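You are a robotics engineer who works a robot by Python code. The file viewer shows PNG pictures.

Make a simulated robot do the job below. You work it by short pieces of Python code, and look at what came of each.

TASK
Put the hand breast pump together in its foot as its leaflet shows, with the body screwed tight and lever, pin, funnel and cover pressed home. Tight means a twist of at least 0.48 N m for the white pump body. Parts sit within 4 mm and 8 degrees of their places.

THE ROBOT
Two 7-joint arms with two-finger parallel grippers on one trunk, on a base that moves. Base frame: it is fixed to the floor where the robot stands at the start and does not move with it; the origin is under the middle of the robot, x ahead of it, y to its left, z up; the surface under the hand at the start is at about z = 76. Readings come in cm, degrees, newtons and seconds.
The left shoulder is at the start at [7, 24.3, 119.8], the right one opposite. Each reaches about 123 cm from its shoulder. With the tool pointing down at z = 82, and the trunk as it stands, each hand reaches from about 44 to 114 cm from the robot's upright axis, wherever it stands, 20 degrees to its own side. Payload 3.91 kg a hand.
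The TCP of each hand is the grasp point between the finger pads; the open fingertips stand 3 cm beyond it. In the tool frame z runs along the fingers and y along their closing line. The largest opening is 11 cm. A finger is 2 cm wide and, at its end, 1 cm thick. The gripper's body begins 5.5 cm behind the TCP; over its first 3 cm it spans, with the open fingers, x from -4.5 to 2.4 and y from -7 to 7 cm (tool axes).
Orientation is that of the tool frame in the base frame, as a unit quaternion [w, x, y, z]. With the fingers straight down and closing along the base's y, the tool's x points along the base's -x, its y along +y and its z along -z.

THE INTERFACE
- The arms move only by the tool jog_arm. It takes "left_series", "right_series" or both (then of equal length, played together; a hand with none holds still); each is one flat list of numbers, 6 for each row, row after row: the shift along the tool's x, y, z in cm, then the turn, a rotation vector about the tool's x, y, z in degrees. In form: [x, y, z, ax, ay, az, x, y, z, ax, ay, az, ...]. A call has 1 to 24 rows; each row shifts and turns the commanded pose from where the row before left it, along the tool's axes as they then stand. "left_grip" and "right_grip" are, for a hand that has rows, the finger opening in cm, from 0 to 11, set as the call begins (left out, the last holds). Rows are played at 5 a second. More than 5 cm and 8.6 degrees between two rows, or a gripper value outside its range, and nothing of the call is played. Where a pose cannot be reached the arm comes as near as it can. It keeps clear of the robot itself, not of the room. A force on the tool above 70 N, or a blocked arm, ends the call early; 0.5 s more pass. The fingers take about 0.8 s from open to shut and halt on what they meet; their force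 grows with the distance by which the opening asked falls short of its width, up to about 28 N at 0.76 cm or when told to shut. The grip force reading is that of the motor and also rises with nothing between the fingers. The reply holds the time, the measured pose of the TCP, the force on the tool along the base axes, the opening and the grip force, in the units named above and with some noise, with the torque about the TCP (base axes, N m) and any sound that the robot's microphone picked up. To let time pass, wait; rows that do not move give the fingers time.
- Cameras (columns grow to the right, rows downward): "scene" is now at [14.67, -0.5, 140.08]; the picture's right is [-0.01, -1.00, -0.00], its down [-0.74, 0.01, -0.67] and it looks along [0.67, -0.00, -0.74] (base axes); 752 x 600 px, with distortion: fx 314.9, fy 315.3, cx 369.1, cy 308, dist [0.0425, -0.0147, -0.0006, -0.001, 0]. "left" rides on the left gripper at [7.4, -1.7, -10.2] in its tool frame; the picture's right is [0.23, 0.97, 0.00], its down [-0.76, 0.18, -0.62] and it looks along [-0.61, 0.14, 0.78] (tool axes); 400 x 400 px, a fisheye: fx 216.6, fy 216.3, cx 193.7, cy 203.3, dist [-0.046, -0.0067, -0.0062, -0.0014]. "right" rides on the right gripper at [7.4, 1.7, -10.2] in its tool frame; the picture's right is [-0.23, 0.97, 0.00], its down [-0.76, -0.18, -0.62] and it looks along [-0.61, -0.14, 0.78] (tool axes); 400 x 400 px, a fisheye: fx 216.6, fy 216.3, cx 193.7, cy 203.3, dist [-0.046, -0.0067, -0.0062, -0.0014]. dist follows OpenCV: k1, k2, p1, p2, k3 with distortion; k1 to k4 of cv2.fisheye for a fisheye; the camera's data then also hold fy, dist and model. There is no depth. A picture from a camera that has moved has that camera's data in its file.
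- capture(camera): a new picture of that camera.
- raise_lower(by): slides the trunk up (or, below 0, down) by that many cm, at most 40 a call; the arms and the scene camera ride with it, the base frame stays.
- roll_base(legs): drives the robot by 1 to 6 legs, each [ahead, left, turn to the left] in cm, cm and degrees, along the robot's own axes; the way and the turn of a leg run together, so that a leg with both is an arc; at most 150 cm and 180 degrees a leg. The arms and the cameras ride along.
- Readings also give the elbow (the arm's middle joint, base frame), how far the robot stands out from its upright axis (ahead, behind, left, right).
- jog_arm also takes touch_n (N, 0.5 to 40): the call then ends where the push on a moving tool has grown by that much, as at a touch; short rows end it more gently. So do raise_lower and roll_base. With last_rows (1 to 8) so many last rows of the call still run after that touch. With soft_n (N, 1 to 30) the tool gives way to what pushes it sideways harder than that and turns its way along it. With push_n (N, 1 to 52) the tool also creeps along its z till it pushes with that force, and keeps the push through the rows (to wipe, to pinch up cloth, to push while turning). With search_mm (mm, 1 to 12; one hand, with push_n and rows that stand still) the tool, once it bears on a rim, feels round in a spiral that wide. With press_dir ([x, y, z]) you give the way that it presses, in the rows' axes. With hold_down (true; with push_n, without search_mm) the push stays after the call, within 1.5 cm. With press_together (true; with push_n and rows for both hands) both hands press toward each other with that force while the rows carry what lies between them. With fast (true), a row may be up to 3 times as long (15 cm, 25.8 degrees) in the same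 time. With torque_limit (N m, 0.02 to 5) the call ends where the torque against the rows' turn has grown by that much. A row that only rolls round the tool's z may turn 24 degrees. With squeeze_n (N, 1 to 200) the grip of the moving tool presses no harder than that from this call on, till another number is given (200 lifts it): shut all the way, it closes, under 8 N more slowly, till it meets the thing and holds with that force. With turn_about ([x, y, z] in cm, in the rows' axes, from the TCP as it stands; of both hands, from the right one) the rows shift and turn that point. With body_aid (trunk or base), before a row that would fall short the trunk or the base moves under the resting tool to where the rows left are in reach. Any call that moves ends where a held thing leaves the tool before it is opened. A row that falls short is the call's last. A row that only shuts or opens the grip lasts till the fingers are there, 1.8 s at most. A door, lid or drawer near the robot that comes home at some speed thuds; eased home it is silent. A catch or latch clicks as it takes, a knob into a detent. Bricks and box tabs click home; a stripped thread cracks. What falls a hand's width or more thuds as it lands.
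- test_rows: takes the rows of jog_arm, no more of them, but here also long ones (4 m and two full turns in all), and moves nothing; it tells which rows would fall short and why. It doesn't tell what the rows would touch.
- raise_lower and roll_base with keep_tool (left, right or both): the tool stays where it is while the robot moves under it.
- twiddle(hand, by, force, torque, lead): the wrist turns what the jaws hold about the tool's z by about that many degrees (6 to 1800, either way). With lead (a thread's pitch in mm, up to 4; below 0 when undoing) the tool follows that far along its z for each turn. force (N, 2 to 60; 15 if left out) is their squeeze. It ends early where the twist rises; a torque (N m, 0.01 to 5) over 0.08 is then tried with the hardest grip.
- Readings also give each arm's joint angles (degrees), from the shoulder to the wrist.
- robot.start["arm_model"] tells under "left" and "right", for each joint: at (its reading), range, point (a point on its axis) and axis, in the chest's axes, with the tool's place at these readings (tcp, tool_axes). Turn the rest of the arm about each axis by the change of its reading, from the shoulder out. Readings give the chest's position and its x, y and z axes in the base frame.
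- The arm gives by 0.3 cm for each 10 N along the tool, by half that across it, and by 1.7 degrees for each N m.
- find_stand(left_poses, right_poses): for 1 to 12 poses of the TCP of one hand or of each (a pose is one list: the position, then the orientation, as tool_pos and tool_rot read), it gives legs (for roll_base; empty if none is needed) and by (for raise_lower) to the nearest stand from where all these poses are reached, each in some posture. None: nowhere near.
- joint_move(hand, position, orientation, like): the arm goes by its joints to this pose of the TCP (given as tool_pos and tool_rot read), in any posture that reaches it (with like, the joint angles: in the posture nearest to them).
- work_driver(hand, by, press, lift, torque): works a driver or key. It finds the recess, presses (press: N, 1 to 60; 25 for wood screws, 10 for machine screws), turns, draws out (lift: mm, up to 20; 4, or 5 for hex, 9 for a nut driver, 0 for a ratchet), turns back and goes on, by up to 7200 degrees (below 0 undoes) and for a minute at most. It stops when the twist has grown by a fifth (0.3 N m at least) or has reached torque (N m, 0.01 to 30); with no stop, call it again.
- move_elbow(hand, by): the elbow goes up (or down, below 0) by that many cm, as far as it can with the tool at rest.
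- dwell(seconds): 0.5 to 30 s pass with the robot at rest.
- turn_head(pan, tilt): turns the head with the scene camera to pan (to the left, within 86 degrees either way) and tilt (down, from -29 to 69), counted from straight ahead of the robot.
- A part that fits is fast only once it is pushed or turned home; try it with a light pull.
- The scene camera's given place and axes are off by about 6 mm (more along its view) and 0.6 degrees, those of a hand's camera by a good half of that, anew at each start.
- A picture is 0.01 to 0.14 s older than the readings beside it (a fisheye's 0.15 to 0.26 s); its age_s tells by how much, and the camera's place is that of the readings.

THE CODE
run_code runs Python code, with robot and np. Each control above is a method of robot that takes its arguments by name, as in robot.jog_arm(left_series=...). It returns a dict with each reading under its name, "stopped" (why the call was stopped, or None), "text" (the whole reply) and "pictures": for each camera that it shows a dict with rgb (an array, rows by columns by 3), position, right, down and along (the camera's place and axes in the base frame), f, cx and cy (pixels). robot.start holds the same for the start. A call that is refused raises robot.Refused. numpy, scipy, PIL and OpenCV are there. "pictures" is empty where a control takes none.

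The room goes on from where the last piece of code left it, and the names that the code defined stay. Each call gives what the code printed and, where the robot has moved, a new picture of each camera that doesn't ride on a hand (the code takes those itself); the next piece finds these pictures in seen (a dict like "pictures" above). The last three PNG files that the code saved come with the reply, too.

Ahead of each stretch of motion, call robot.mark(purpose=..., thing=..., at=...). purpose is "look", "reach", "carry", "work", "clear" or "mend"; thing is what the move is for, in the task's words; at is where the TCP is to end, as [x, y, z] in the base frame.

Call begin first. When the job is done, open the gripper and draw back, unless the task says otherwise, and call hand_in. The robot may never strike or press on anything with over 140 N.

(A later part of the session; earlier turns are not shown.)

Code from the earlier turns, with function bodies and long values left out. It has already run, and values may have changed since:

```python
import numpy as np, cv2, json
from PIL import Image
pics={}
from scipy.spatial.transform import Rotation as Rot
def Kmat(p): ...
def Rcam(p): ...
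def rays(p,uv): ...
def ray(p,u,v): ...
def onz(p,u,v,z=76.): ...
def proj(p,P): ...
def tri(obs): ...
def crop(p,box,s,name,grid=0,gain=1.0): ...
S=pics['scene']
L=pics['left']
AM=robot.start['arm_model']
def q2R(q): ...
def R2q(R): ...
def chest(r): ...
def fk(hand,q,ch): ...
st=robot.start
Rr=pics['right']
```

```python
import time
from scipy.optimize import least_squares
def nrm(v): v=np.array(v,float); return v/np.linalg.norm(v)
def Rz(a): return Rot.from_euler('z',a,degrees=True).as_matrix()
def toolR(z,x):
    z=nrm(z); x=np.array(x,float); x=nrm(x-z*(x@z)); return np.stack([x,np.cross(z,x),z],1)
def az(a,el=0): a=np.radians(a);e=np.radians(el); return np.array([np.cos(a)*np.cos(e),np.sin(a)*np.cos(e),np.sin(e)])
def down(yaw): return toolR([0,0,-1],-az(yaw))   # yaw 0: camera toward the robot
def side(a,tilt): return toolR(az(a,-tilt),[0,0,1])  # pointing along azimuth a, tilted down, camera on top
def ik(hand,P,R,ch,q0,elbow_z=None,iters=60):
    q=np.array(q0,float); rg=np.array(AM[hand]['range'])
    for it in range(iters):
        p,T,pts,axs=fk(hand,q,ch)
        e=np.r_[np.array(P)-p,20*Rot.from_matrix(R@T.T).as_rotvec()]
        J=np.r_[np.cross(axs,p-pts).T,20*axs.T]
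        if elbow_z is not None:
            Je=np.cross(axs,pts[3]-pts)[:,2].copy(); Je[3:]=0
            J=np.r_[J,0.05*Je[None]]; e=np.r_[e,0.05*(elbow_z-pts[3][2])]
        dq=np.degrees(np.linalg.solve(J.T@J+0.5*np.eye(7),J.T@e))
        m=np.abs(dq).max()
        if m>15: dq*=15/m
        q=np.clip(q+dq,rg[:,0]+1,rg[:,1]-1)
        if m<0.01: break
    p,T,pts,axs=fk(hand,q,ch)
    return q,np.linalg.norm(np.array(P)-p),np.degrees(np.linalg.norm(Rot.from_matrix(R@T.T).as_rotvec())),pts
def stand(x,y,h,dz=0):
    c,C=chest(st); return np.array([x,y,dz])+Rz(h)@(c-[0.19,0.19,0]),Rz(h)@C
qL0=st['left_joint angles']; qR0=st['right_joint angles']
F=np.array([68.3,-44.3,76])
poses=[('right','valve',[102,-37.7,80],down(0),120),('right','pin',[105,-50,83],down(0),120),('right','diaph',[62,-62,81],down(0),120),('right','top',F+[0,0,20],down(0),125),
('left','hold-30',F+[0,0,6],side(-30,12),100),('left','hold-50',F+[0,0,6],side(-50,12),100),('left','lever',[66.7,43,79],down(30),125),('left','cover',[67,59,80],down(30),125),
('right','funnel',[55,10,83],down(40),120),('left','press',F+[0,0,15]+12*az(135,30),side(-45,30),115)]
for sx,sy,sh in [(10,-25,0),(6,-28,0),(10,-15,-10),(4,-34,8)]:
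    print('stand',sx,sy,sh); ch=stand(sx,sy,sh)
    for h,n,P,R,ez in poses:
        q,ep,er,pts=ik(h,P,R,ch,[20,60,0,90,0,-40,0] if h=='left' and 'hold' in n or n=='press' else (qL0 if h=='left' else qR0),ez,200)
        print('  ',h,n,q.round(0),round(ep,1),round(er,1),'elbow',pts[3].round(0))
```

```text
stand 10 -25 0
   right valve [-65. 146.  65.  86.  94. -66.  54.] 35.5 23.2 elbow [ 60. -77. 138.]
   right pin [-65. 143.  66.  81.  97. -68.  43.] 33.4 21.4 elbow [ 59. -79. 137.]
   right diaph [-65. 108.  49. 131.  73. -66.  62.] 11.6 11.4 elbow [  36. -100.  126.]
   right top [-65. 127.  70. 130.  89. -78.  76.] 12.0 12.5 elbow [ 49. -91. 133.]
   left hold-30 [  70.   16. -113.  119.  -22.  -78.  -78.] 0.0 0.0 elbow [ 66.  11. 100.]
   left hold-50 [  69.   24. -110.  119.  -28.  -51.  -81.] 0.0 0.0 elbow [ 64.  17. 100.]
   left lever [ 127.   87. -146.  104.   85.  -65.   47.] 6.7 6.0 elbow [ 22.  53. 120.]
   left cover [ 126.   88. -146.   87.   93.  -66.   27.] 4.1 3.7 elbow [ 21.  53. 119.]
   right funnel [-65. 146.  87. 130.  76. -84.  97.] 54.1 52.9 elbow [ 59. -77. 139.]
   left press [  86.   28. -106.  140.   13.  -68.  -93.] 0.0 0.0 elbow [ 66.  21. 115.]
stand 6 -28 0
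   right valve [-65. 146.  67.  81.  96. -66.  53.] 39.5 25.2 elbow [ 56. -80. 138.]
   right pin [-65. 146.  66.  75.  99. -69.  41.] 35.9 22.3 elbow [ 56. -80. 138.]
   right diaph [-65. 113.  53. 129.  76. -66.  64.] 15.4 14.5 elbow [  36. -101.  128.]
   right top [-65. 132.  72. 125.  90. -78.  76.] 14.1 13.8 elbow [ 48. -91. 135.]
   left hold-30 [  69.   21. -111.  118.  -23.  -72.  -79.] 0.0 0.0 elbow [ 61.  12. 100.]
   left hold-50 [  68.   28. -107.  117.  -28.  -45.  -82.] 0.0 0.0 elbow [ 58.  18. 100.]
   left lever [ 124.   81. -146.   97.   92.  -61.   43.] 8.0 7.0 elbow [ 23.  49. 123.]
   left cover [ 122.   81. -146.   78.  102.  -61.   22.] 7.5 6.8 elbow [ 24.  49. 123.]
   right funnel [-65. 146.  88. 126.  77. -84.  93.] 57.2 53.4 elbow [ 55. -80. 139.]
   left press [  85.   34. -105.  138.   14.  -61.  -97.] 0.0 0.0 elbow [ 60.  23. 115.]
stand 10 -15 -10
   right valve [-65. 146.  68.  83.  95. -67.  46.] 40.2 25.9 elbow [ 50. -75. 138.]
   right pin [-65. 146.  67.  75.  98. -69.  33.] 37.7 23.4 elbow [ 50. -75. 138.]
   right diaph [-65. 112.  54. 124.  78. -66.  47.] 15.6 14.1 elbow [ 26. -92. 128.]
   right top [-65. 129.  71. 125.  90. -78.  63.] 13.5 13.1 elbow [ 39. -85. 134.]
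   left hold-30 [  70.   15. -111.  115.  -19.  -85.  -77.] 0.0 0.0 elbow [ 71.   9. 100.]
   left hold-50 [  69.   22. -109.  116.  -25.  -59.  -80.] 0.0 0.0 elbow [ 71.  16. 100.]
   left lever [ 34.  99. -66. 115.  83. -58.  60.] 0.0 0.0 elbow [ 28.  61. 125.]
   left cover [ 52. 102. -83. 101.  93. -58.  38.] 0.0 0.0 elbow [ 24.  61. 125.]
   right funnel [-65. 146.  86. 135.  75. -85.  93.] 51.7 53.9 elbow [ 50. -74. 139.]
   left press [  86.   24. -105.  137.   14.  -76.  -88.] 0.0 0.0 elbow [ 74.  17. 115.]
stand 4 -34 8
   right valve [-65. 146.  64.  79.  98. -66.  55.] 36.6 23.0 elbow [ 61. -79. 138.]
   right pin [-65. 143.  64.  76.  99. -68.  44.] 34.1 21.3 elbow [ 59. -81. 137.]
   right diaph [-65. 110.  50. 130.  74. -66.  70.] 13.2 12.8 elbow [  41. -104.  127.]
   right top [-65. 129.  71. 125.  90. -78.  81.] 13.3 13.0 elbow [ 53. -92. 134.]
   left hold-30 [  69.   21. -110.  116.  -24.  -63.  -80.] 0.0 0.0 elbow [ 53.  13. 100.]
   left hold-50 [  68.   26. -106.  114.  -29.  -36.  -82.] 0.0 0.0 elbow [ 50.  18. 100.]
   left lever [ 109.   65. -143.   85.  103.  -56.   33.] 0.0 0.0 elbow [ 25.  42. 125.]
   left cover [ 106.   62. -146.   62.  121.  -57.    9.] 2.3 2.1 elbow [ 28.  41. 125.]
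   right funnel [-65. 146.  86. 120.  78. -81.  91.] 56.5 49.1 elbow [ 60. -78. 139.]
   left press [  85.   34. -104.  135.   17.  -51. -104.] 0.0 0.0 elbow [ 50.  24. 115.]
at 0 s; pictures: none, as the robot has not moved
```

```python
_AX={h:np.array([nrm(a) for a in AM[h]['axis']]) for h in AM}
_PT={h:np.array(AM[h]['point'],float) for h in AM}
def rodr(a,t):
    c,s=np.cos(t),np.sin(t); x,y,z=a; C=1-c
    return np.array([[c+x*x*C,x*y*C-z*s,x*z*C+y*s],[y*x*C+z*s,c+y*y*C,y*z*C-x*s],[z*x*C-y*s,z*y*C+x*s,c+z*z*C]])
def fk(hand,q,ch):
    m=AM[hand]; R=np.eye(3); t=np.zeros(3); pts=np.zeros((7,3)); axs=np.zeros((7,3))
    for i in range(7):
        a=_AX[hand][i];p=_PT[hand][i]
        pts[i]=R@p+t; axs[i]=R@a
        Ri=rodr(a,np.radians(q[i]-m['at'][i])); t=R@(p-Ri@p)+t; R=R@Ri
    P=R@np.array(m['tcp'])+t; T=R@np.array(m['tool_axes']).T
    c,C=ch
    return c+C@P, C@T, pts@C.T+c, axs@C.T
def ik(hand,P,R,ch,q0,elbow=None,w=0.02,wq=0.0):
    rg=np.array(AM[hand]['range']); lo,hi=rg[:,0]+2,rg[:,1]-2; P=np.array(P,float); q0=np.clip(np.array(q0,float),lo+.1,hi-.1)
    def f(q):
        p,T,pts,axs=fk(hand,q,ch)
        e=[p-P,20*Rot.from_matrix(T@R.T).as_rotvec()]
        if elbow is not None: e.append([w*(pts[3][2]-elbow)])
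        e.append(max(wq,1e-4)*(q-q0))
        return np.concatenate(e)
    def jac(q):
        p,T,pts,axs=fk(hand,q,ch); J=[np.cross(axs,p-pts).T*np.pi/180,20*axs.T*np.pi/180]
        if elbow is not None:
            Je=np.cross(axs,pts[3]-pts)[:,2]*np.pi/180; Je[3:]=0; J.append(w*Je[None])
        J.append(max(wq,1e-4)*np.eye(7)); return np.concatenate(J)
    s=least_squares(f,q0,jac,bounds=(lo,hi),max_nfev=60); q=s.x
    p,T,pts,axs=fk(hand,q,ch)
    return q,np.linalg.norm(P-p),np.degrees(np.linalg.norm(Rot.from_matrix(R@T.T).as_rotvec())),pts
for sx,sy,sh in [(10,-25,0),(2,-28,0),(6,-15,-10)]:
    print('stand',sx,sy,sh); ch=stand(sx,sy,sh)
    for h,n,P,R,ez in poses:
        q,ep,er,pts=ik(h,P,R,ch,[70,16,-110,119,-22,-70,-78] if ('hold' in n or n=='press') else ([40,50,-60,100,80,-70,40] if h=='left' else [30,50,60,100,100,-70,-20]),ez)
        print('  ',h,n,q.round(0),round(ep,1),round(er,1),'elbow',pts[3].round(0))
def circ(c,r,n=(0,0,1),N=90):
    n=nrm(n); a=np.cross(n,[1,0,0]) if abs(n[0])<0.9 else np.cross(n,[0,1,0]); a=nrm(a); b=np.cross(n,a)
    t=np.linspace(0,2*np.pi,N); return np.array(c,float)+r*(np.outer(np.cos(t),a)+np.outer(np.sin(t),b))
def overlay(p,box,s,name,curves=(),pts=(),gain=1.5,grid=20):
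    a=crop(p,box,s,None,grid=grid,gain=gain)
    for i,c in enumerate(curves):
        uv=(proj(p,c)-np.array(box[:2])+0.5)*s
        col=[(0,255,0),(0,255,255),(255,128,0),(255,0,255)][i%4]
        if len(uv)>20:
            for u in uv[::2]: cv2.circle(a,(int(u[0]*8),int(u[1]*8)),8,col,-1,cv2.LINE_AA,3)
        else: cv2.polylines(a,[np.round(uv*8).astype(np.int32)],False,col,1,cv2.LINE_AA,3)
    for P in pts:
        u=(proj(p,P)[0]-np.array(box[:2])+0.5)*s; cv2.drawMarker(a,(int(u[0]),int(u[1])),(255,0,0),cv2.MARKER_CROSS,10,1)
    if name: Image.fromarray(a).save(name)
    return a
def avgcap(c,n=6):
    ps=[robot.capture(camera=c)['pictures'][c] for _ in range(n)]
    p=dict(ps[-1]); p['rgb']=np.round(np.mean([x['rgb'].astype(float) for x in ps],0)).astype(np.uint8)
    for k in ['position','right','down','along']: p[k]=np.mean([x[k] for x in ps],0)
    p['sd']=np.std([x['position'] for x in ps],0)
    return p
S0=avgcap('scene');R0=avgcap('right');L0=avgcap('left')
print(S0['sd'],R0['sd'],R0['position'])
crop(S0,(505,270,645,350),10,'a.png',grid=10,gain=1.5)
crop(R0,(125,45,300,135),8,'b.png',grid=10,gain=1.5)
```

```text
stand 10 -25 0
   right valve [  92.   23. -119.   72.  101.  -64.   46.] 0.0 0.0 elbow [ 68. -68. 120.]
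   right pin [  90.   31. -112.   69.   98.  -70.   36.] 0.0 0.0 elbow [ 65. -75. 118.]
   right diaph [  97.   72. -124.  130.   73.  -68.   61.] 0.0 0.0 elbow [  36. -100.  120.]
   right top [ 100.   53. -108.  129.   89.  -79.   75.] 0.0 0.0 elbow [ 52. -91. 125.]
   left hold-30 [  70.   16. -113.  119.  -22.  -78.  -78.] 0.0 0.0 elbow [ 66.  11. 100.]
   left hold-50 [  69.   24. -110.  119.  -28.  -51.  -81.] 0.0 0.0 elbow [ 64.  17. 100.]
   left lever [ 120.   87. -145.  104.   85.  -65.   47.] 0.0 0.0 elbow [ 23.  53. 119.]
   left cover [ 121.   88. -145.   86.   92.  -66.   27.] 0.0 0.0 elbow [ 21.  53. 119.]
   right funnel [  92.  -12. -111.  100.   88.  -69.   72.] 0.0 0.0 elbow [ 69. -35. 120.]
   left press [  86.   28. -106.  140.   13.  -68.  -93.] 0.0 0.0 elbow [ 66.  21. 115.]
stand 2 -28 0
   right valve [  87.   15. -112.   52.  102.  -70.   36.] 0.0 0.0 elbow [ 62. -63. 115.]
   right pin [ 82.  22. -96.  49.  90. -78.  27.] 0.0 0.0 elbow [ 60. -69. 112.]
   right diaph [  95.   64. -120.  121.   78.  -67.   60.] 0.0 0.0 elbow [  36. -100.  120.]
   right top [  99.   46. -106.  118.   91.  -78.   70.] 0.0 0.0 elbow [ 48. -89. 125.]
   left hold-30 [  69.   22. -108.  114.  -22.  -67.  -79.] 0.0 0.0 elbow [ 56.  13. 100.]
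   left hold-50 [  68.   28. -105.  113.  -27.  -40.  -82.] 0.0 0.0 elbow [ 54.  18. 100.]
   left lever [ 115.   76. -145.   92.   96.  -59.   41.] 0.0 0.0 elbow [ 24.  48. 123.]
   left cover [ 112.   76. -145.   73.  107.  -60.   20.] 0.0 0.0 elbow [ 24.  48. 123.]
   right funnel [  92.  -14. -111.   89.   92.  -69.   61.] 0.0 0.0 elbow [ 61. -36. 120.]
   left press [  85.   35. -103.  134.   16.  -56. -100.] 0.0 0.0 elbow [ 55.  24. 115.]
stand 6 -15 -10
   right valve [  93.   10. -126.   55.  115.  -63.   28.] 0.0 0.0 elbow [ 60. -56. 120.]
   right pin [  89.   16. -117.   46.  109.  -71.   17.] 0.0 0.0 elbow [ 59. -61. 117.]
   right diaph [  88.   65. -111.  117.   79.  -70.   44.] 0.1 0.1 elbow [ 26. -92. 117.]
   right top [  99.   48. -107.  118.   91.  -78.   59.] 0.0 0.0 elbow [ 40. -84. 125.]
   left hold-30 [  69.   16. -109.  112.  -18.  -80.  -77.] 0.0 0.0 elbow [ 67.  11. 100.]
   left hold-50 [  69.   23. -107.  113.  -24.  -55.  -81.] 0.0 0.0 elbow [ 66.  17. 100.]
   left lever [  9.  98. -41. 111.  86. -58.  59.] 0.0 0.0 elbow [ 28.  60. 125.]
   left cover [ 35.  99. -67.  97.  95. -58.  37.] 0.0 0.0 elbow [ 24.  61. 125.]
   right funnel [  92.  -11. -111.  103.   87.  -69.   64.] 0.0 0.0 elbow [ 62. -36. 120.]
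   left press [  86.   27. -104.  134.   15.  -71.  -91.] 0.0 0.0 elbow [ 69.  20. 115.]
[0. 0. 0.] [7.10542736e-15 0.00000000e+00 1.42108547e-14] [ 62.41 -55.19 112.6 ]
at 0 s; pictures: a.png, b.png
```

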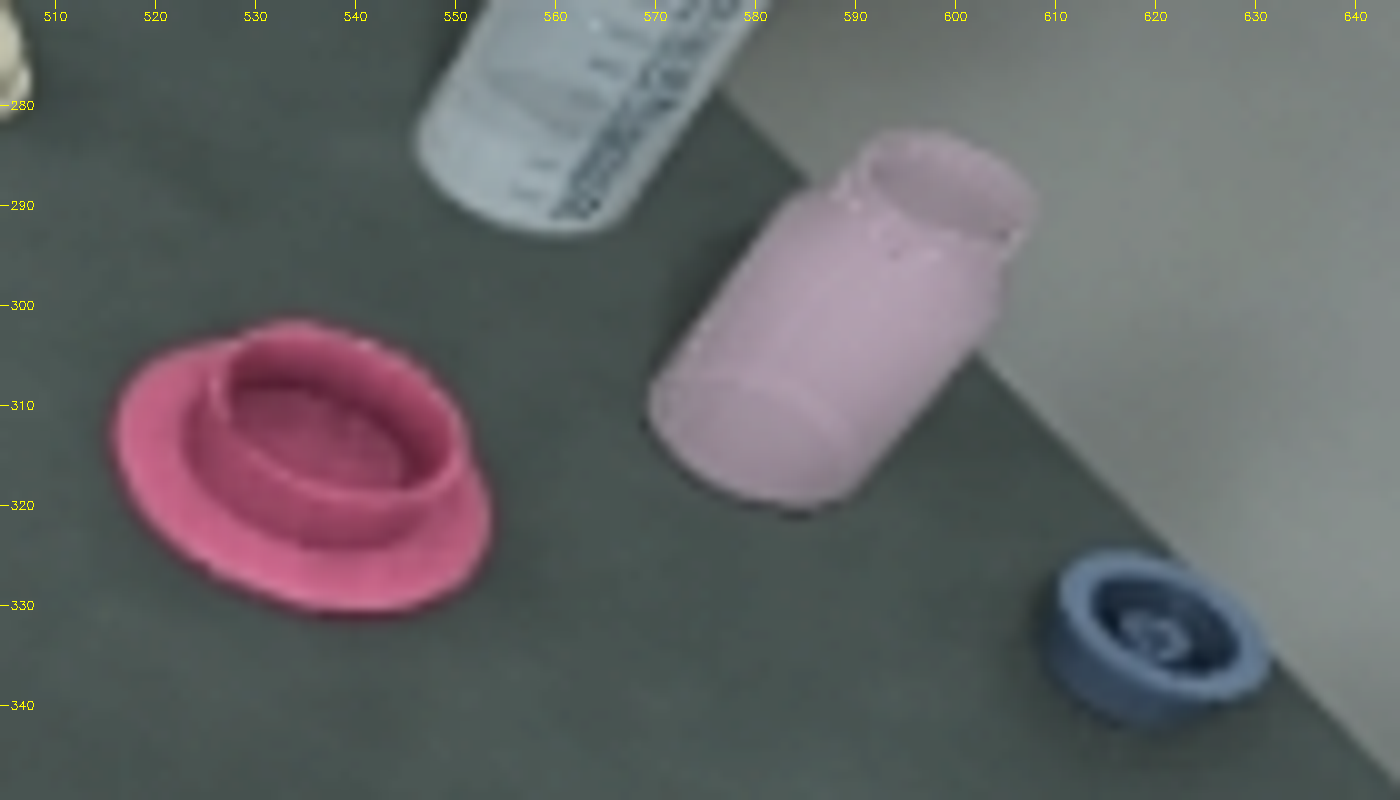

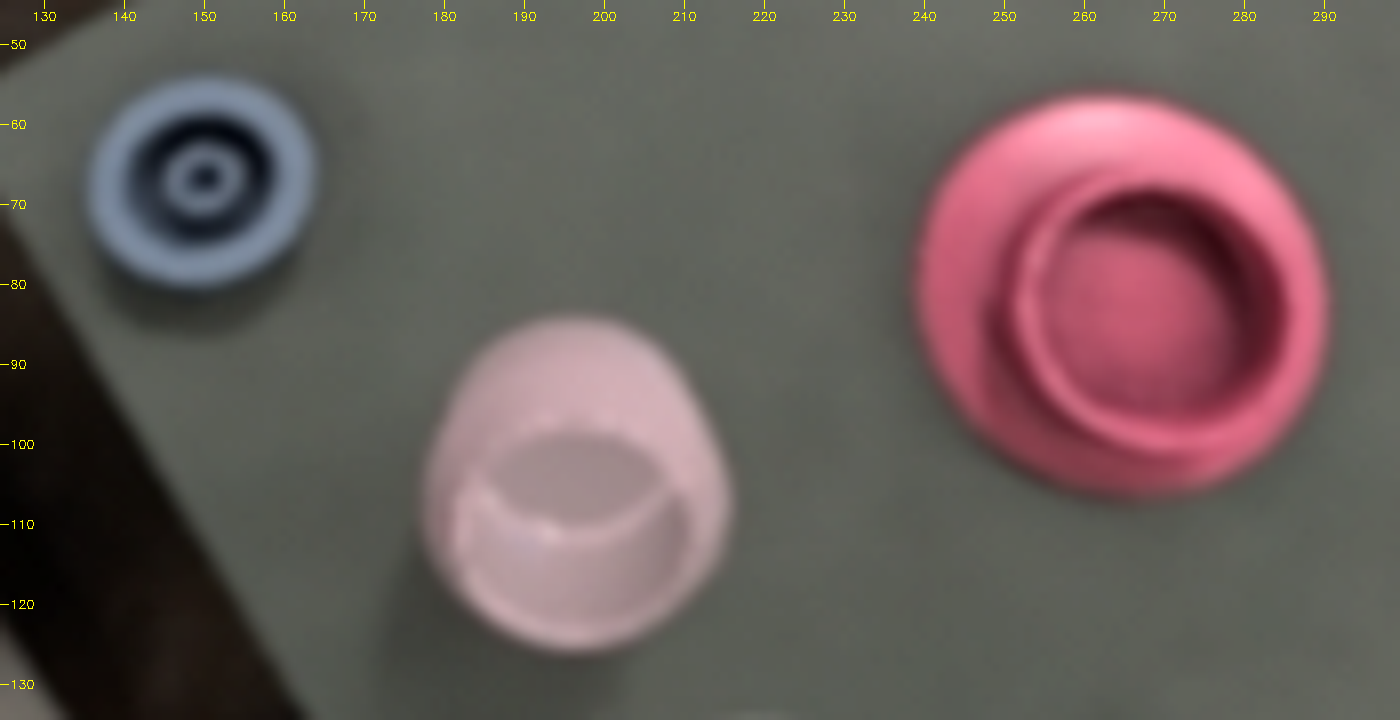

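```python
from scipy.ndimage import map_coordinates, gaussian_filter
def basis(n):
    n=nrm(n); a=np.array([1.,0,0]) if abs(n[0])<0.9 else np.array([0,1.,0]); a=nrm(a-n*(a@n)); return a,np.cross(n,a)
def arc(c,r,n=(0,0,1),a0=0,a1=360,N=None):
    a,b=basis(n); N=N or max(22,int(abs(a1-a0)/5)); t=np.radians(np.linspace(a0,a1,N,endpoint=(abs(a1-a0)<360)))
    return np.array(c,float)+r*(np.outer(np.cos(t),a)+np.outer(np.sin(t),b))
def sil(p,c0,c1,r0,r1,sgn,N=22):
    # silhouette line of a cylinder / mild cone
    c0=np.array(c0,float);c1=np.array(c1,float);n=nrm(c1-c0);o=np.array(p['position'],float)
    k=(r1-r0)/np.linalg.norm(c1-c0); v=o-c0; h=v@n; v=v-n*h; d=np.linalg.norm(v); e=v/d; f=np.cross(n,e)
    ca=np.clip((r0+k*h)/d,-1,1); w=e*ca+sgn*f*np.sqrt(1-ca*ca); t=np.linspace(0,1,N)[:,None]
    return (c0+r0*w)*(1-t)+(c1+r1*w)*t
def edges(p,curve,search=2.5,col=None,minG=2.0):
    uv=proj(p,curve); t=np.gradient(uv,axis=0); t/=np.linalg.norm(t,axis=1)[:,None]+1e-9; n=np.c_[t[:,1],-t[:,0]]
    if '_f' not in p: p['_f']=gaussian_filter(p['rgb'].astype(float),(0.5,0.5,0))
    s=np.arange(-search-0.5,search+0.51,0.1); Q=uv[:,None]+s[None,:,None]*n[:,None]
    I=np.stack([map_coordinates(p['_f'][...,k],[Q[...,1],Q[...,0]],order=3,mode='nearest') for k in range(3)],-1)
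    G=(I[:,10:]-I[:,:-10]); ss=s[5:-5]
    g=np.linalg.norm(G,axis=2) if col is None else np.abs(G@nrm(col))
    j=g.argmax(1); gm=g[np.arange(len(j)),j]; ok=(j>0)&(j<len(ss)-1)&(gm>minG)
    return uv+ss[j][:,None]*n,n,ok
def fit(model,x0,searches=(3,2,1.5),prior=None,verbose=True):
    # model(x) -> list of (picture, curve[, colour])
    x=np.array(x0,float)
    for se in searches:
        E=[edges(m[0],m[1],se,m[2] if len(m)>2 else None) for m in model(x)]
        def f(x):
            r=[((proj(m[0],m[1])-e)*n).sum(1)[ok] for m,(e,n,ok) in zip(model(x),E)]
            if prior is not None: r.append(np.array(prior(x),float))
            return np.concatenate(r)
        s=least_squares(f,x,loss='soft_l1',f_scale=0.3,diff_step=None); x=s.x
    if verbose: print('fit',x.round(3),'rms',np.sqrt(np.mean(s.fun**2)).round(2),'n',[int(e[2].sum()) for e in E])
    return x
def fitpts(p,uv,z,r=None,n=(0,0,1)):
    P=np.array([onz(p,u,v,z) for u,v in uv]); 
    f=lambda x: np.hypot(P[:,0]-x[0],P[:,1]-x[1])-x[2]
    return least_squares(f,[*P[:,:2].mean(0),1]).x.round(2)
print('foot base',fitpts(S0,[(515.7,313),(553.5,321),(539,330.5),(521,305),(522,323)],76.3),fitpts(R0,[(239,80),(290.5,82),(263,56.5),(266,106.3)],76.3))
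print('ring',tri([(S0,538.3,310.7),(R0,269,83.3)]))
print('bottle top',tri([(S0,599.3,288.7),(R0,196.3,111.5)]))
print('bottle base',fitpts(S0,[(569.3,310),(574,317),(583,320),(589.5,318.3)],76),fitpts(R0,[(196,84),(187,88),(206,88),(196,112)],76))
print('diaph',tri([(S0,620.7,332),(R0,149.7,67.2)]))
xf=fit(lambda x:[(p,arc(x[:3],x[3],a0=a0,a1=a1)) for p,a0,a1 in [(S0,30,250),(R0,0,360)]],[68.2,-44.2,76.3,4.7])
xd=fit(lambda x:[(p,arc(x[:3],x[3])) for p in [S0,R0]],[61.7,-61.7,78.3,2.2])
xb=fit(lambda x:[(p,arc(x[:3],x[3],a0=-90,a1=90)) for p in [S0,R0]],[70,-57,83.5,2.0],prior=lambda x:[(x[2]-84)*0.5])
overlay(S0,(505,270,645,350),10,'a.png',[arc(xf[:3],xf[3]),arc(xd[:3],xd[3]),arc(xb[:3],xb[3])])
_=overlay(R0,(125,45,300,135),8,'b.png',[arc(xf[:3],xf[3]),arc(xd[:3],xd[3]),arc(xb[:3],xb[3])])
```

```text
foot base [ 68.81 -44.35   4.63] [ 67.79 -43.95   4.69]
ring (array([ 67.99122684, -44.16104991,  79.13595858]), [[0.9, 1.0], [1.4, 1.4]])
bottle top (array([ 69.11020057, -56.26686555,  85.86805746]), [[0.6, 0.5], [1.0, 0.8]])
bottle base [ 70.18 -56.81   2.5 ] [ 69.05 -56.23   2.49]
diaph (array([ 61.68913099, -61.679205  ,  78.50415966]), [[1.0, 0.4], [1.1, 0.5]])
fit [ 67.758 -44.121  76.835   4.553] rms 0.39 n [22, 72]
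fit [ 61.939 -62.003  77.868   1.869] rms 0.58 n [50, 52]
fit [ 69.94  -56.388  83.26    1.836] rms 0.63 n [25, 28]
at 0 s; pictures: a.png, b.png
```

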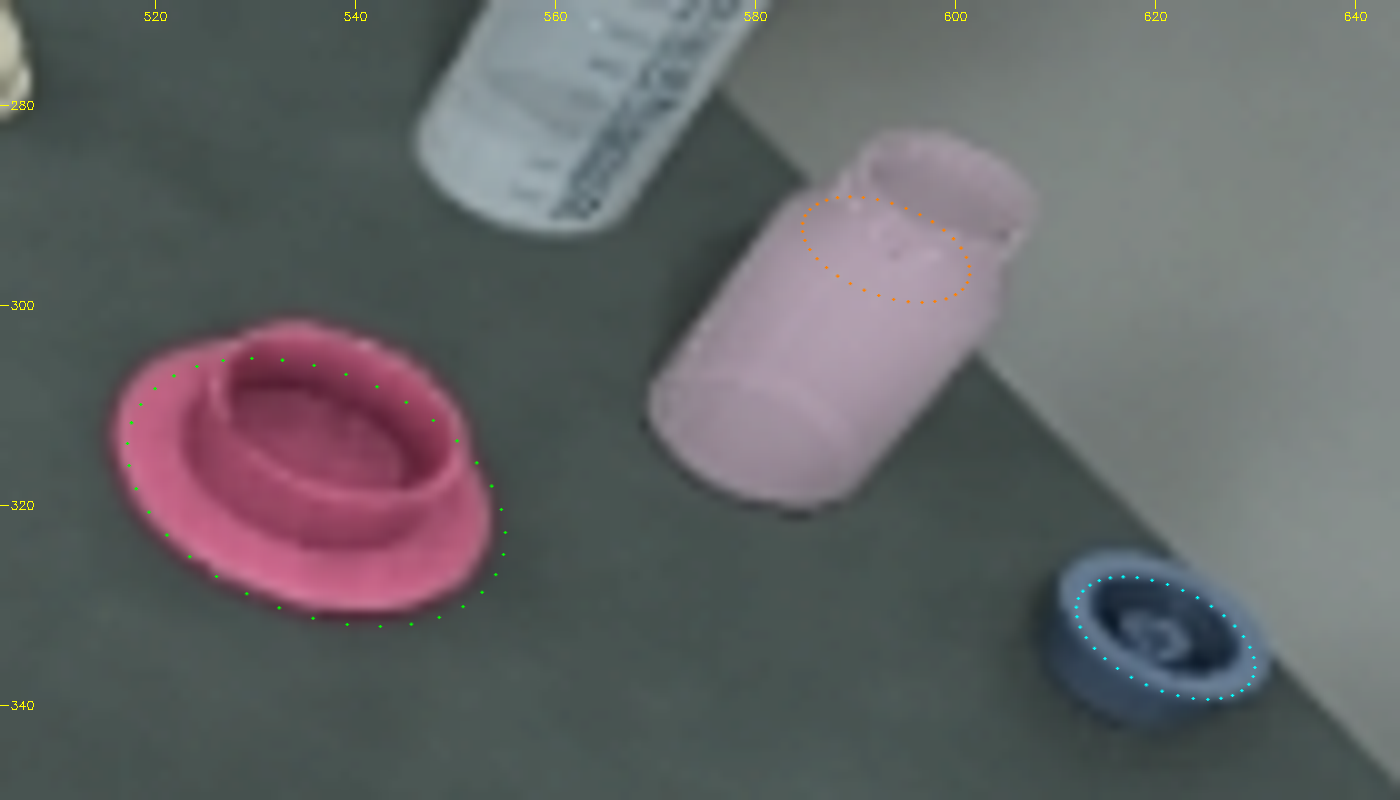

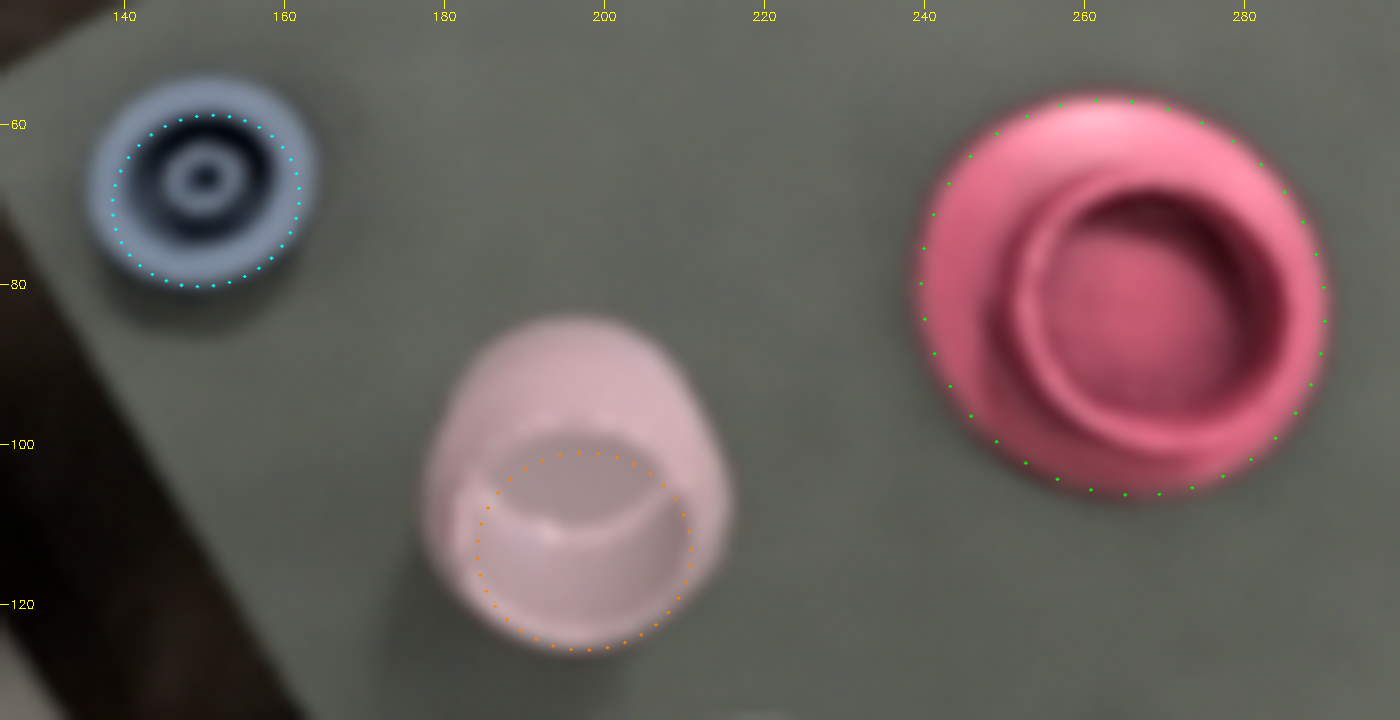

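```python
def pose(r,h): return np.array(r[h+'_tool_pos'],float),q2R(r[h+'_tool_rot'])
def fingers(P,T,op):
    out=[]
    for s in (-1,1):
        y=s*op/2
        out.append(P+np.array([[1,y,-3],[1,y,3],[-1,y,3],[-1,y,-3]])@T.T)
        out.append(P+np.array([[1,y,3],[1,y+s,3],[1,y+s,0]])@T.T)
    return out
P,T=pose(st,'right')
a=overlay(R0,(50,130,350,270),5,None,fingers(P,T,11.0),gain=2.2)
print('cam in tool',(R0['position']-P)@T, (T.T@Rcam(R0)).round(4))
P,T=pose(st,'left')
b=overlay(L0,(50,130,350,270),5,None,fingers(P,T,11.03),gain=2.2)
print('cam in tool',(L0['position']-P)@T, (T.T@Rcam(L0)).round(4))
Image.fromarray(np.vstack([a,b])).save('a.png')
```

```text
cam in tool [  7.38354598   1.78598227 -10.18290804] [[-0.2251 -0.7622 -0.607 ]
 [ 0.9743 -0.1741 -0.1427]
 [ 0.0031 -0.6235  0.7818]]
cam in tool [  7.09622803  -1.82409836 -10.06787033] [[ 2.290e-01 -7.631e-01 -6.044e-01]
 [ 9.734e-01  1.795e-01  1.421e-01]
 [ 1.000e-04 -6.209e-01  7.839e-01]]
at 0 s; pictures: a.png
```

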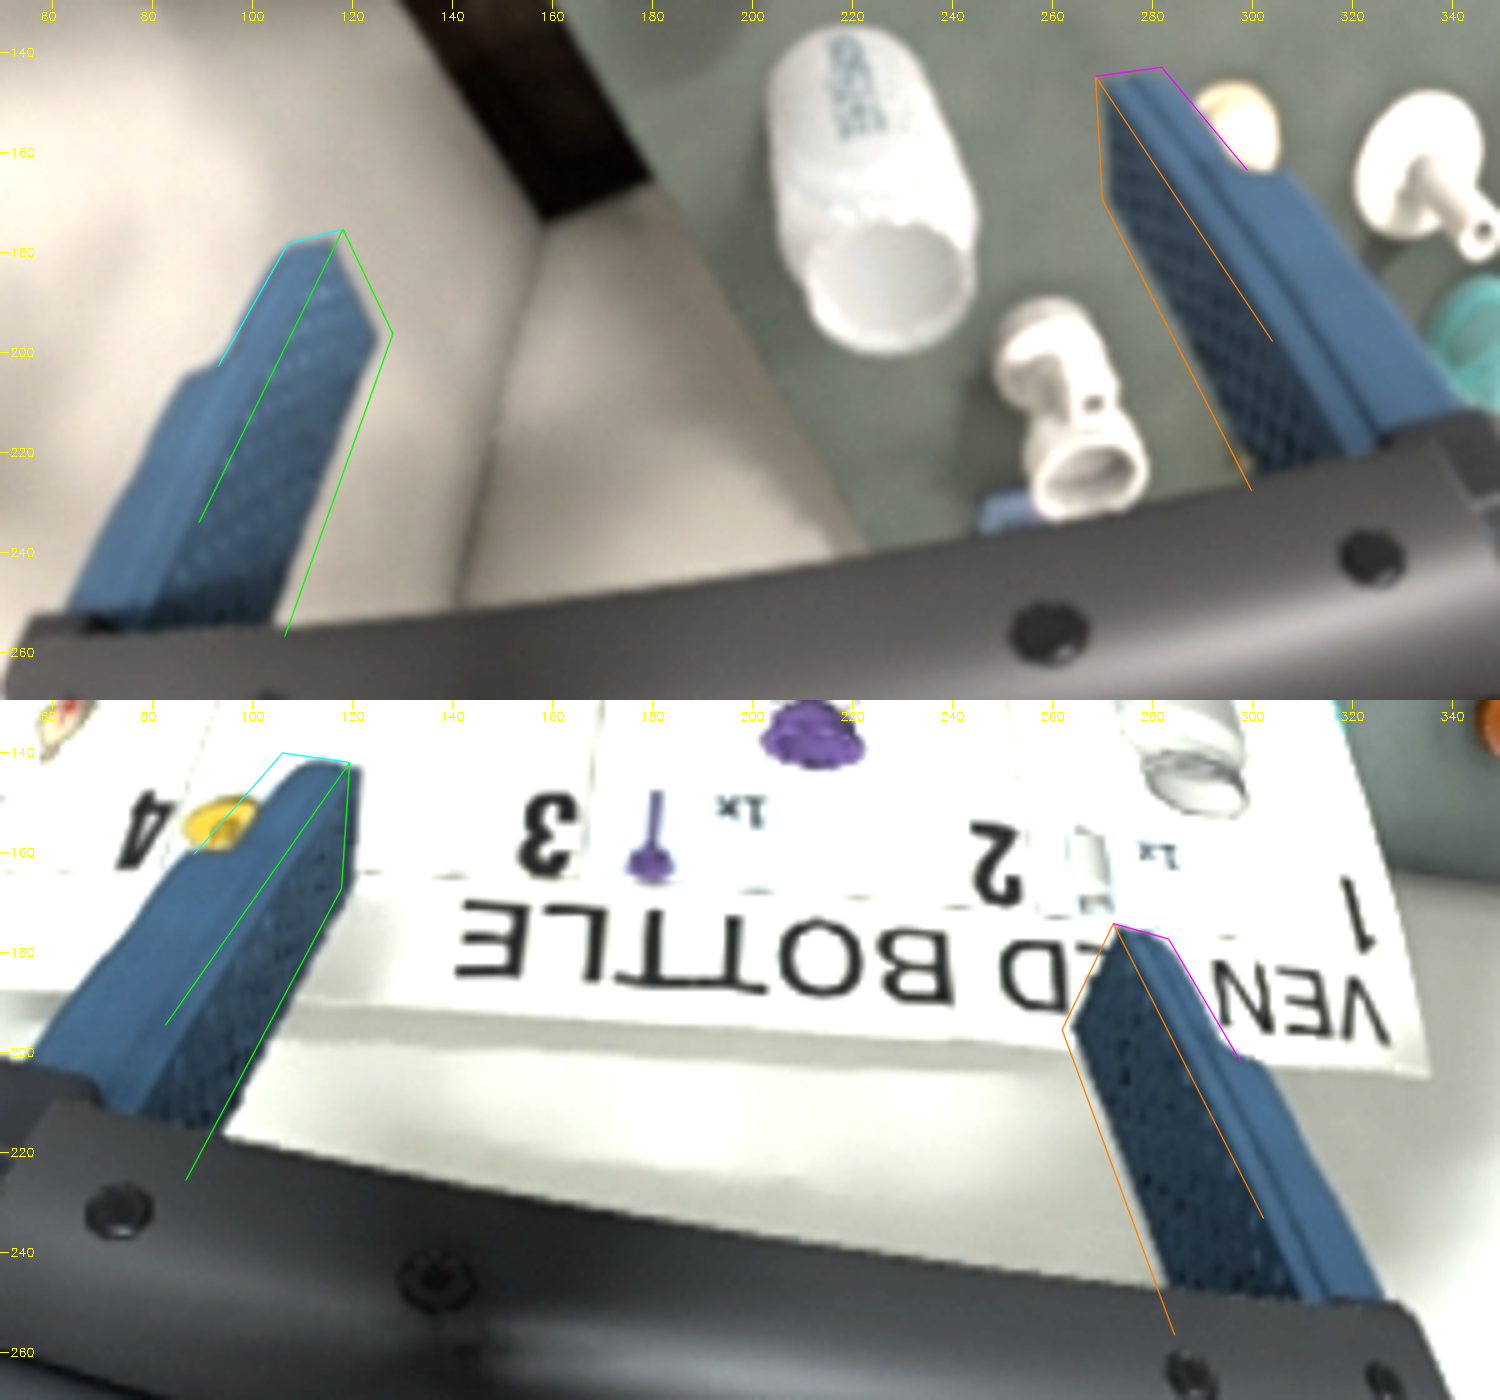

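```python
LOG=[]
last=st
def show(r,hands=('left','right')):
    global last; last=r
    print('t',r['t'],'stopped:',r['stopped'])
    for h in hands:
        print(h,r[h+'_tool_pos'],r[h+'_tool_rot'],'F',r[h+'_wrist_force'],'M',r[h+'_wrist_torque'],'op',r[h+'_opening'],'gf',r[h+'_gripper_force'],'q',r[h+'_joint angles'],'el',r[h+'_elbow'])
    keys=[k for k in r if k not in ('text','pictures','stopped')]
    for ln in r['text'].split('\n'):
        if not any(ln.startswith(k+':') for k in st): print('  >',ln)
r=robot.capture(camera='left'); print(list(r.keys())); print(r['text'])
robot.mark(purpose='look',thing='leaflet of the hand breast pump',at=[82.7,5.0,109.7])
r=robot.move_elbow(hand='left',by=35); show(r)
r=robot.turn_head(pan=22,tilt=45); show(r)
S1=avgcap('scene'); L1=avgcap('left')
_=crop(S1,(0,150,450,520),3,'a.png',gain=1.4,grid=50)
```

```text
['stopped', 'text', 'taken', 'pictures']
taken
t 2.9 stopped: None
left [82.7, 5.01, 109.68] [0.0, 0.001, 1.0, 0.001] F [0.0, 0.3, -0.5] M [-0.02, -0.04, 0.0] op 11.03 gf 0.1 q [124.1, 21.0, -128.9, 91.9, 123.2, -67.3, 53.1] el [51.23, 41.0, 146.61]
right [69.81, -56.9, 102.39] [-0.001, 0.001, 1.0, 0.002] F [-0.4, -0.2, -0.3] M [0.01, 0.01, -0.01] op 11.0 gf 0.0 q [-33.1, 117.3, 18.8, 104.5, 108.7, -68.2, 23.2] el [24.38, -71.84, 139.36]
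t 4.1 stopped: None
left [82.7, 5.05, 109.71] [0.0, 0.001, 1.0, 0.001] F [0.0, 0.2, -0.1] M [0.03, -0.02, 0.01] op 11.03 gf 0.0 q [124.0, 21.1, -128.8, 92.0, 123.1, -67.4, 53.2] el [51.23, 41.0, 146.61]
right [69.78, -56.94, 102.38] [-0.001, 0.001, 1.0, 0.002] F [0.5, 0.4, -0.3] M [0.02, -0.01, -0.01] op 11.0 gf 0.0 q [-33.1, 117.3, 18.8, 104.5, 108.7, -68.2, 23.2] el [24.16, -71.95, 139.27]
at 4 s; pictures: scene, a.png
```

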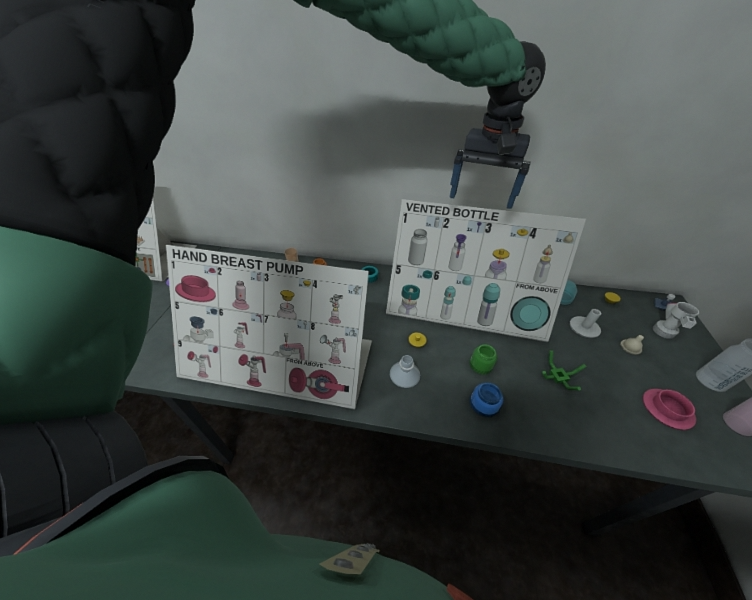

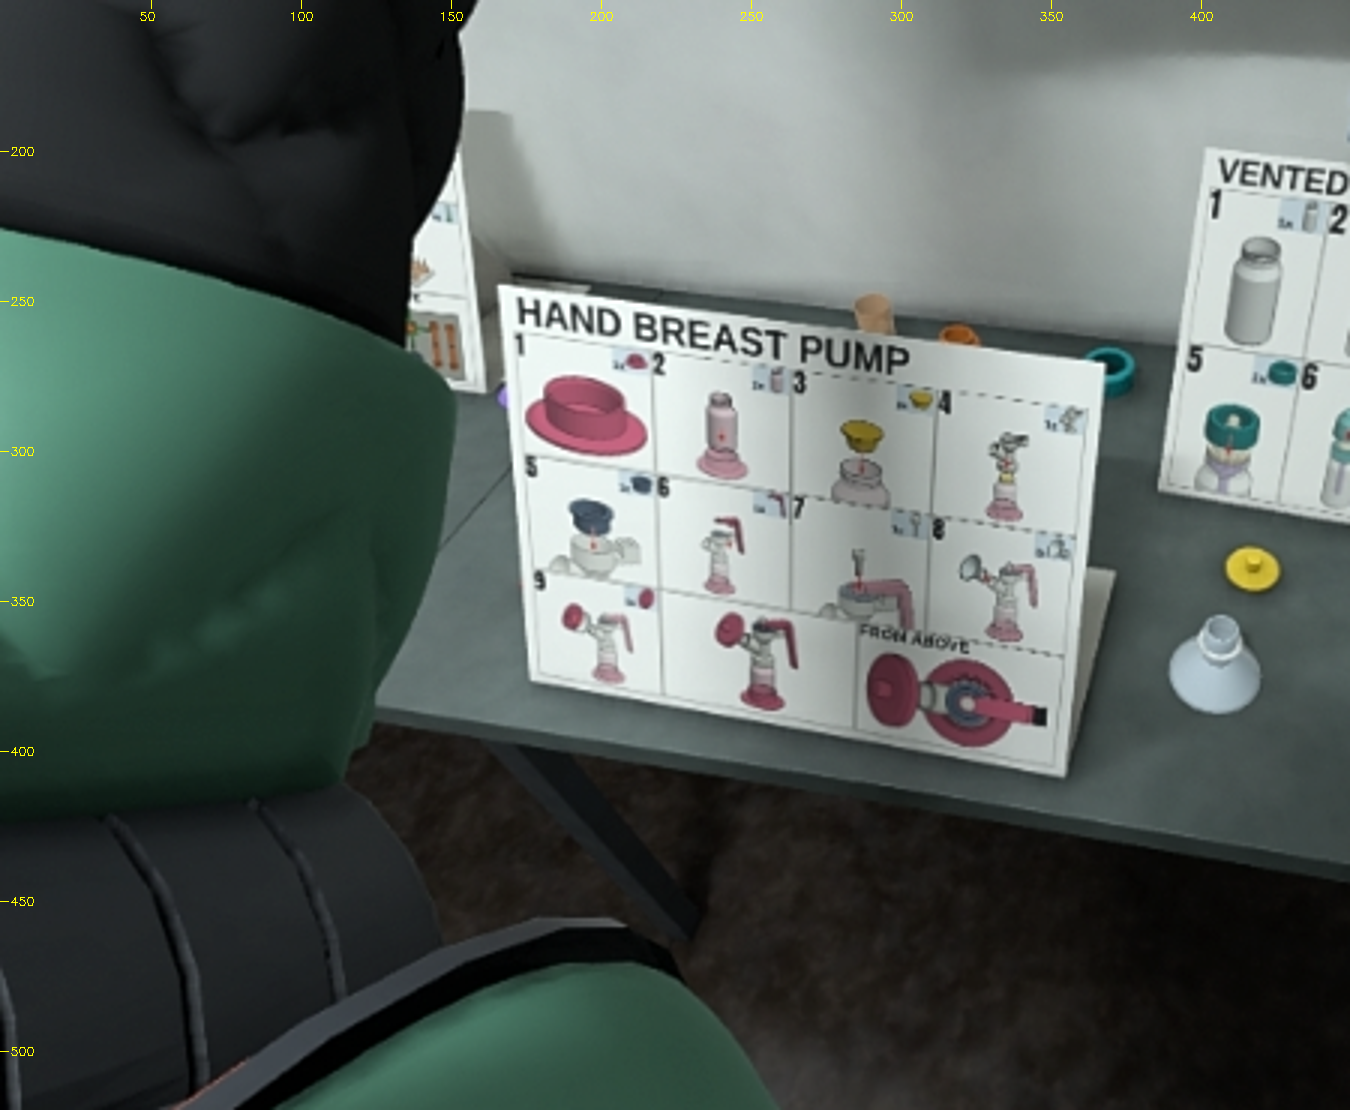

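```python
S1=avgcap('scene',12)
crop(S1,(165,255,365,410),8,'a.png',gain=1.35)
# leaflet board: bottom corners on the table, width and lean
def board(p,BL,BR,TL,TR):
    a=onz(p,*BL);b=onz(p,*BR); e=nrm(b-a); n=np.array([-e[1],e[0],0])
    out=[a,b]
    for c,uv in ((a,TL),(b,TR)):
        d=ray(p,*uv);o=p['position']; t=((c-o)@e)/(d@e); out.append(o+t*d)
    return np.array(out).round(1)
print(board(S1,(176,376.5),(355,408),(166,244.5),(367.5,271)))
print(board(S0,(289,307),(439,292),(270,188),(439,177)))
for z in (100,103,106): print(z,onz(S1,166,244.5,z).round(1),onz(S1,367.5,271,z).round(1))
print('base back',onz(S1,371,340).round(1))
print(L1['position'],(L1['position']-pose(last,'left')[0])@pose(last,'left')[1])
R1=avgcap('right'); print(R1['position'],R1['sd'],(R1['position']-pose(last,'right')[0])@pose(last,'right')[1])
print(last['chest position'],last['robot x, y, heading'])
```

```text
[[ 35.3  60.3  76. ]
 [ 43.3  18.2  76. ]
 [ 50.5  63.2 102.2]
 [ 58.2  21.  102.1]]
[[ 73.2  21.2  76. ]
 [ 78.5 -20.9  76. ]
 [ 88.5  23.1 102.2]
 [ 93.8 -18.9 102.2]]
100 [ 52.6  66.7 100. ] [ 60.5  22.  100. ]
103 [ 49.8  62.  103. ] [ 57.1  20.5 103. ]
106 [ 46.9  57.2 106. ] [ 53.6  19.1 106. ]
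base back [62.1 21.9 76. ]
[ 75.6    3.21 119.77] [  7.09632593  -1.83407265 -10.06367407]
[ 62.41 -55.19 112.58] [7.10542736e-15 0.00000000e+00 0.00000000e+00] [  7.39390418   1.77599246 -10.17818411]
[1.14, -0.34, 119.55] [0.19, 0.19, 0.1]
at 4 s; pictures: a.png
```

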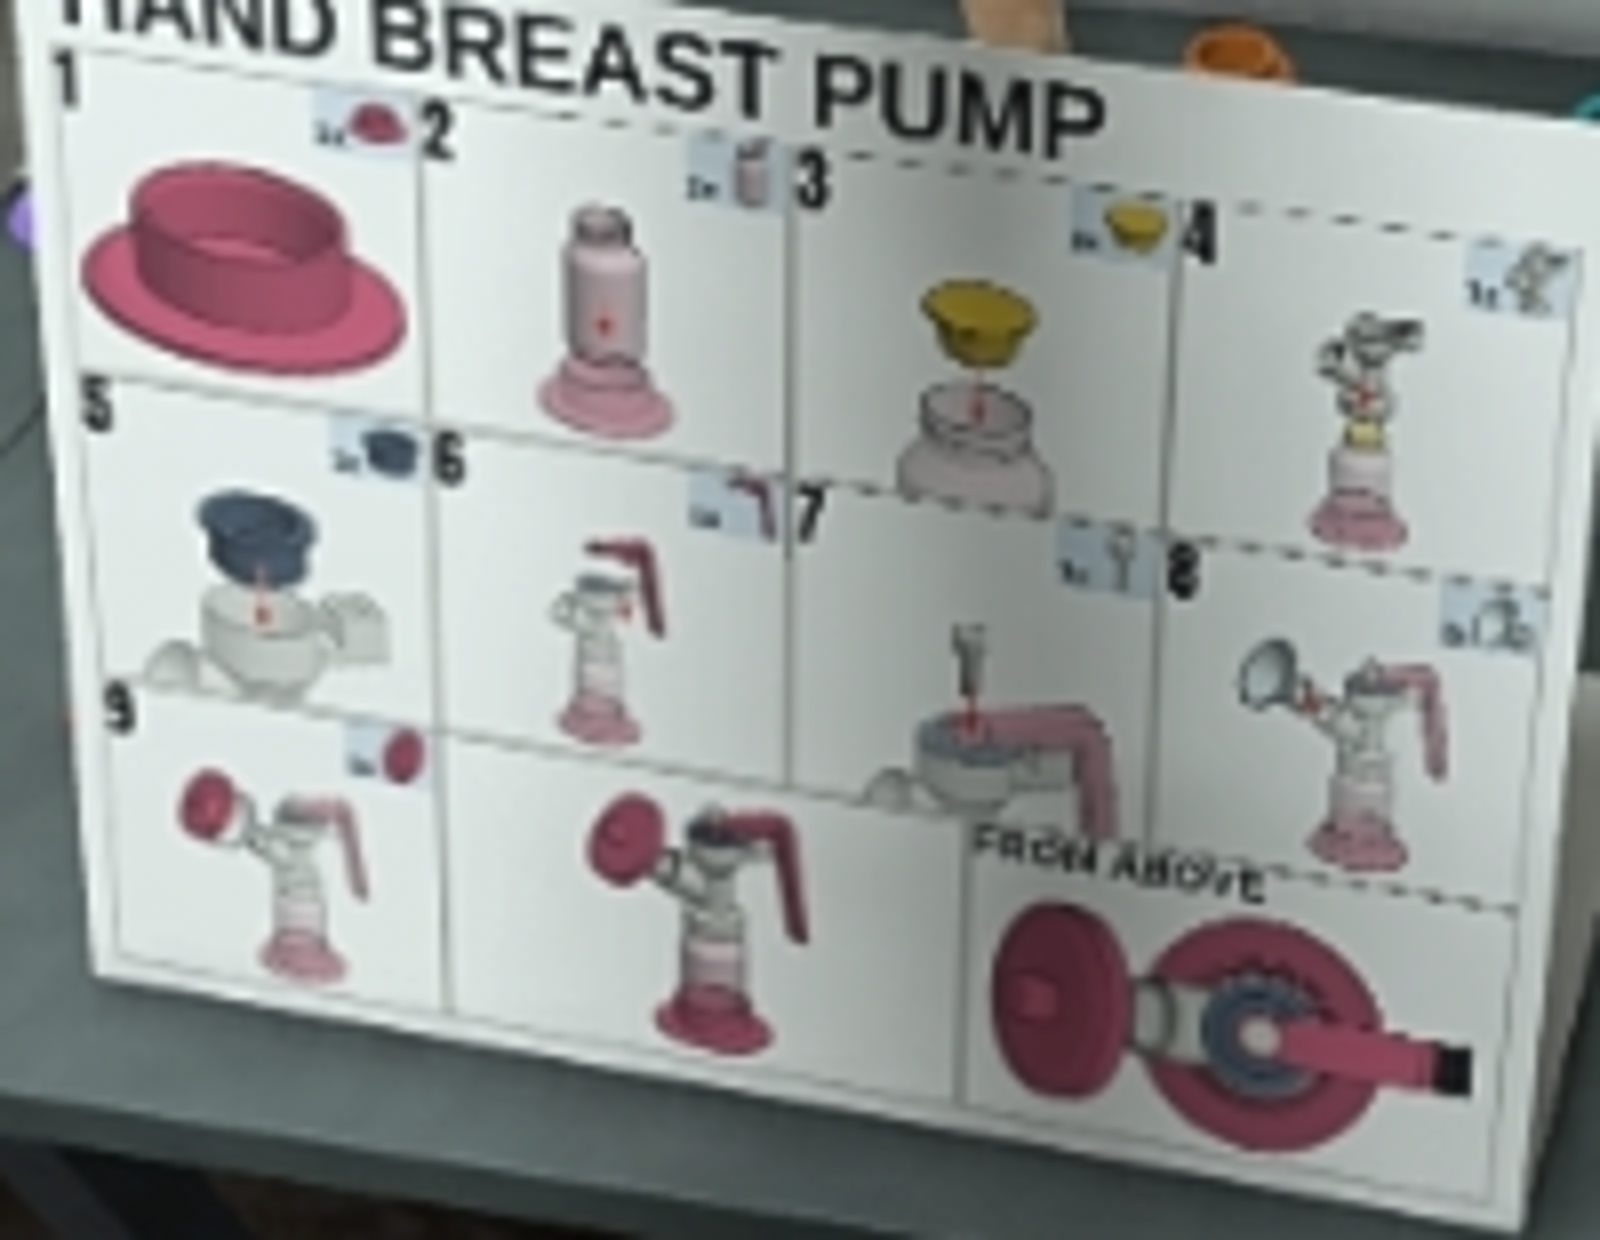

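```python
from scipy.interpolate import PchipInterpolator
from scipy.spatial.transform import Slerp
def plan(P0,R0_,wps,n=None,v=3.6,w=7.0,ease=True):
    Ps=np.array([P0]+[np.array(p,float) for p,_ in wps]); Rs=[R0_]
    for _,R in wps: Rs.append(Rs[-1] if R is None else R)
    d=[max(np.linalg.norm(Ps[i+1]-Ps[i])/v,np.degrees(np.linalg.norm(Rot.from_matrix(Rs[i+1]@Rs[i].T).as_rotvec()))/w,1e-3) for i in range(len(Ps)-1)]
    s=np.r_[0,np.cumsum(d)]
    if n is None: n=max(2,int(np.ceil(s[-1]+(1.5 if ease else 0))))
    k=np.arange(n)+0.5; wt=np.minimum(1,np.minimum(k,n-k)/1.6+0.1) if ease else np.ones(n)
    u=np.minimum(np.cumsum(wt)/wt.sum(),1)*s[-1]
    f=PchipInterpolator(s,Ps); sl=Slerp(s,Rot.from_matrix(Rs))
    return [(f(x),sl(x).as_matrix()) for x in u]
def torows(P0,R0_,poses):
    out=[];P,R=P0,R0_
    for p,r_ in poses:
        out+=list(R.T@(p-P))+list(np.degrees(Rot.from_matrix(R.T@r_).as_rotvec())); P,R=p,r_
    return [round(float(x),4) for x in out]
def mkrows(spec,n=None,**kw):
    pl={h:plan(*pose(last,h),w_,n,**kw) for h,w_ in spec.items()}
    N=max(len(p) for p in pl.values())
    pl={h:plan(*pose(last,h),w_,N,**kw) for h,w_ in spec.items()}
    return {h:torows(*pose(last,h),p) for h,p in pl.items()},pl
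def go(spec,grip={},n=None,v=3.6,w=7.0,ease=True,still=0,quiet=False,**kw):
    rows,pl=mkrows(spec,n,v=v,w=w,ease=ease)
    rows={h:x+[0.]*6*still for h,x in rows.items()}
    N=len(next(iter(rows.values())))//6
    for i in range(0,N,24):
        a={h+'_series':x[6*i:6*(i+24)] for h,x in rows.items()}
        if i==0: a.update({h+'_grip':g for h,g in grip.items()})
        r=robot.jog_arm(**a,**kw); show(r,() if quiet else tuple(spec))
        if r['stopped']: break
    return r
def test(spec,n=None,**kw):
    rows,pl=mkrows(spec,n,**kw)
    r=robot.test_rows(**{h+'_series':x[:144] for h,x in rows.items()}); print(len(next(iter(rows.values())))//6,'rows;',r['text']); return r
def grip(h,op,n=1,**kw):
    r=robot.jog_arm(**{h+'_series':[0.]*6*n,h+'_grip':op},**kw); show(r,(h,)); return r
VIEWS=[]
def snap(c,n=4,tag=''):
    p=avgcap(c,n); p['tag']=tag; p['cam']=c
    if c!='scene': p['tool']=pose(last,c); p['op']=last[c+'_opening']
    VIEWS.append(p); return p
for p,c in ((R0,'right'),(L0,'left')):
    p['tool']=pose(st,c);p['op']=st[c+'_opening'];p['cam']=c;p['tag']='start';VIEWS.append(p)
B=np.array([69.05,-56.23,76]); F=np.array([67.8,-44.0,76])
r=test({'right':[(B+[0,0,7.2],down(0)),(B+[0,0,12],None),(F+[0,0,12],None),(F+[0,0,7.6],None)]})
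print({k:v for k,v in r.items() if k!='text'})
r=test({'left':[([66,2,110],toolR(az(-40,-55),az(-140,10))),([48,-12,100],side(-40,15))]})
```

```text
13 rows; every row is in reach
{'stopped': None, 'every row is in reach': '', 'pictures': {}}
24 rows; left hand would fall short: row 19, 20, 21, 22, 23 (row 19: joint 4, 7 at its end (1 is at the shoulder); short by 1.0 cm and 3.0 degrees; the last pose is in reach with the trunk moved by 5.0 cm; with body_aid the robot looks for a place from which the rows are in reach)
at 4 s; pictures: scene
```

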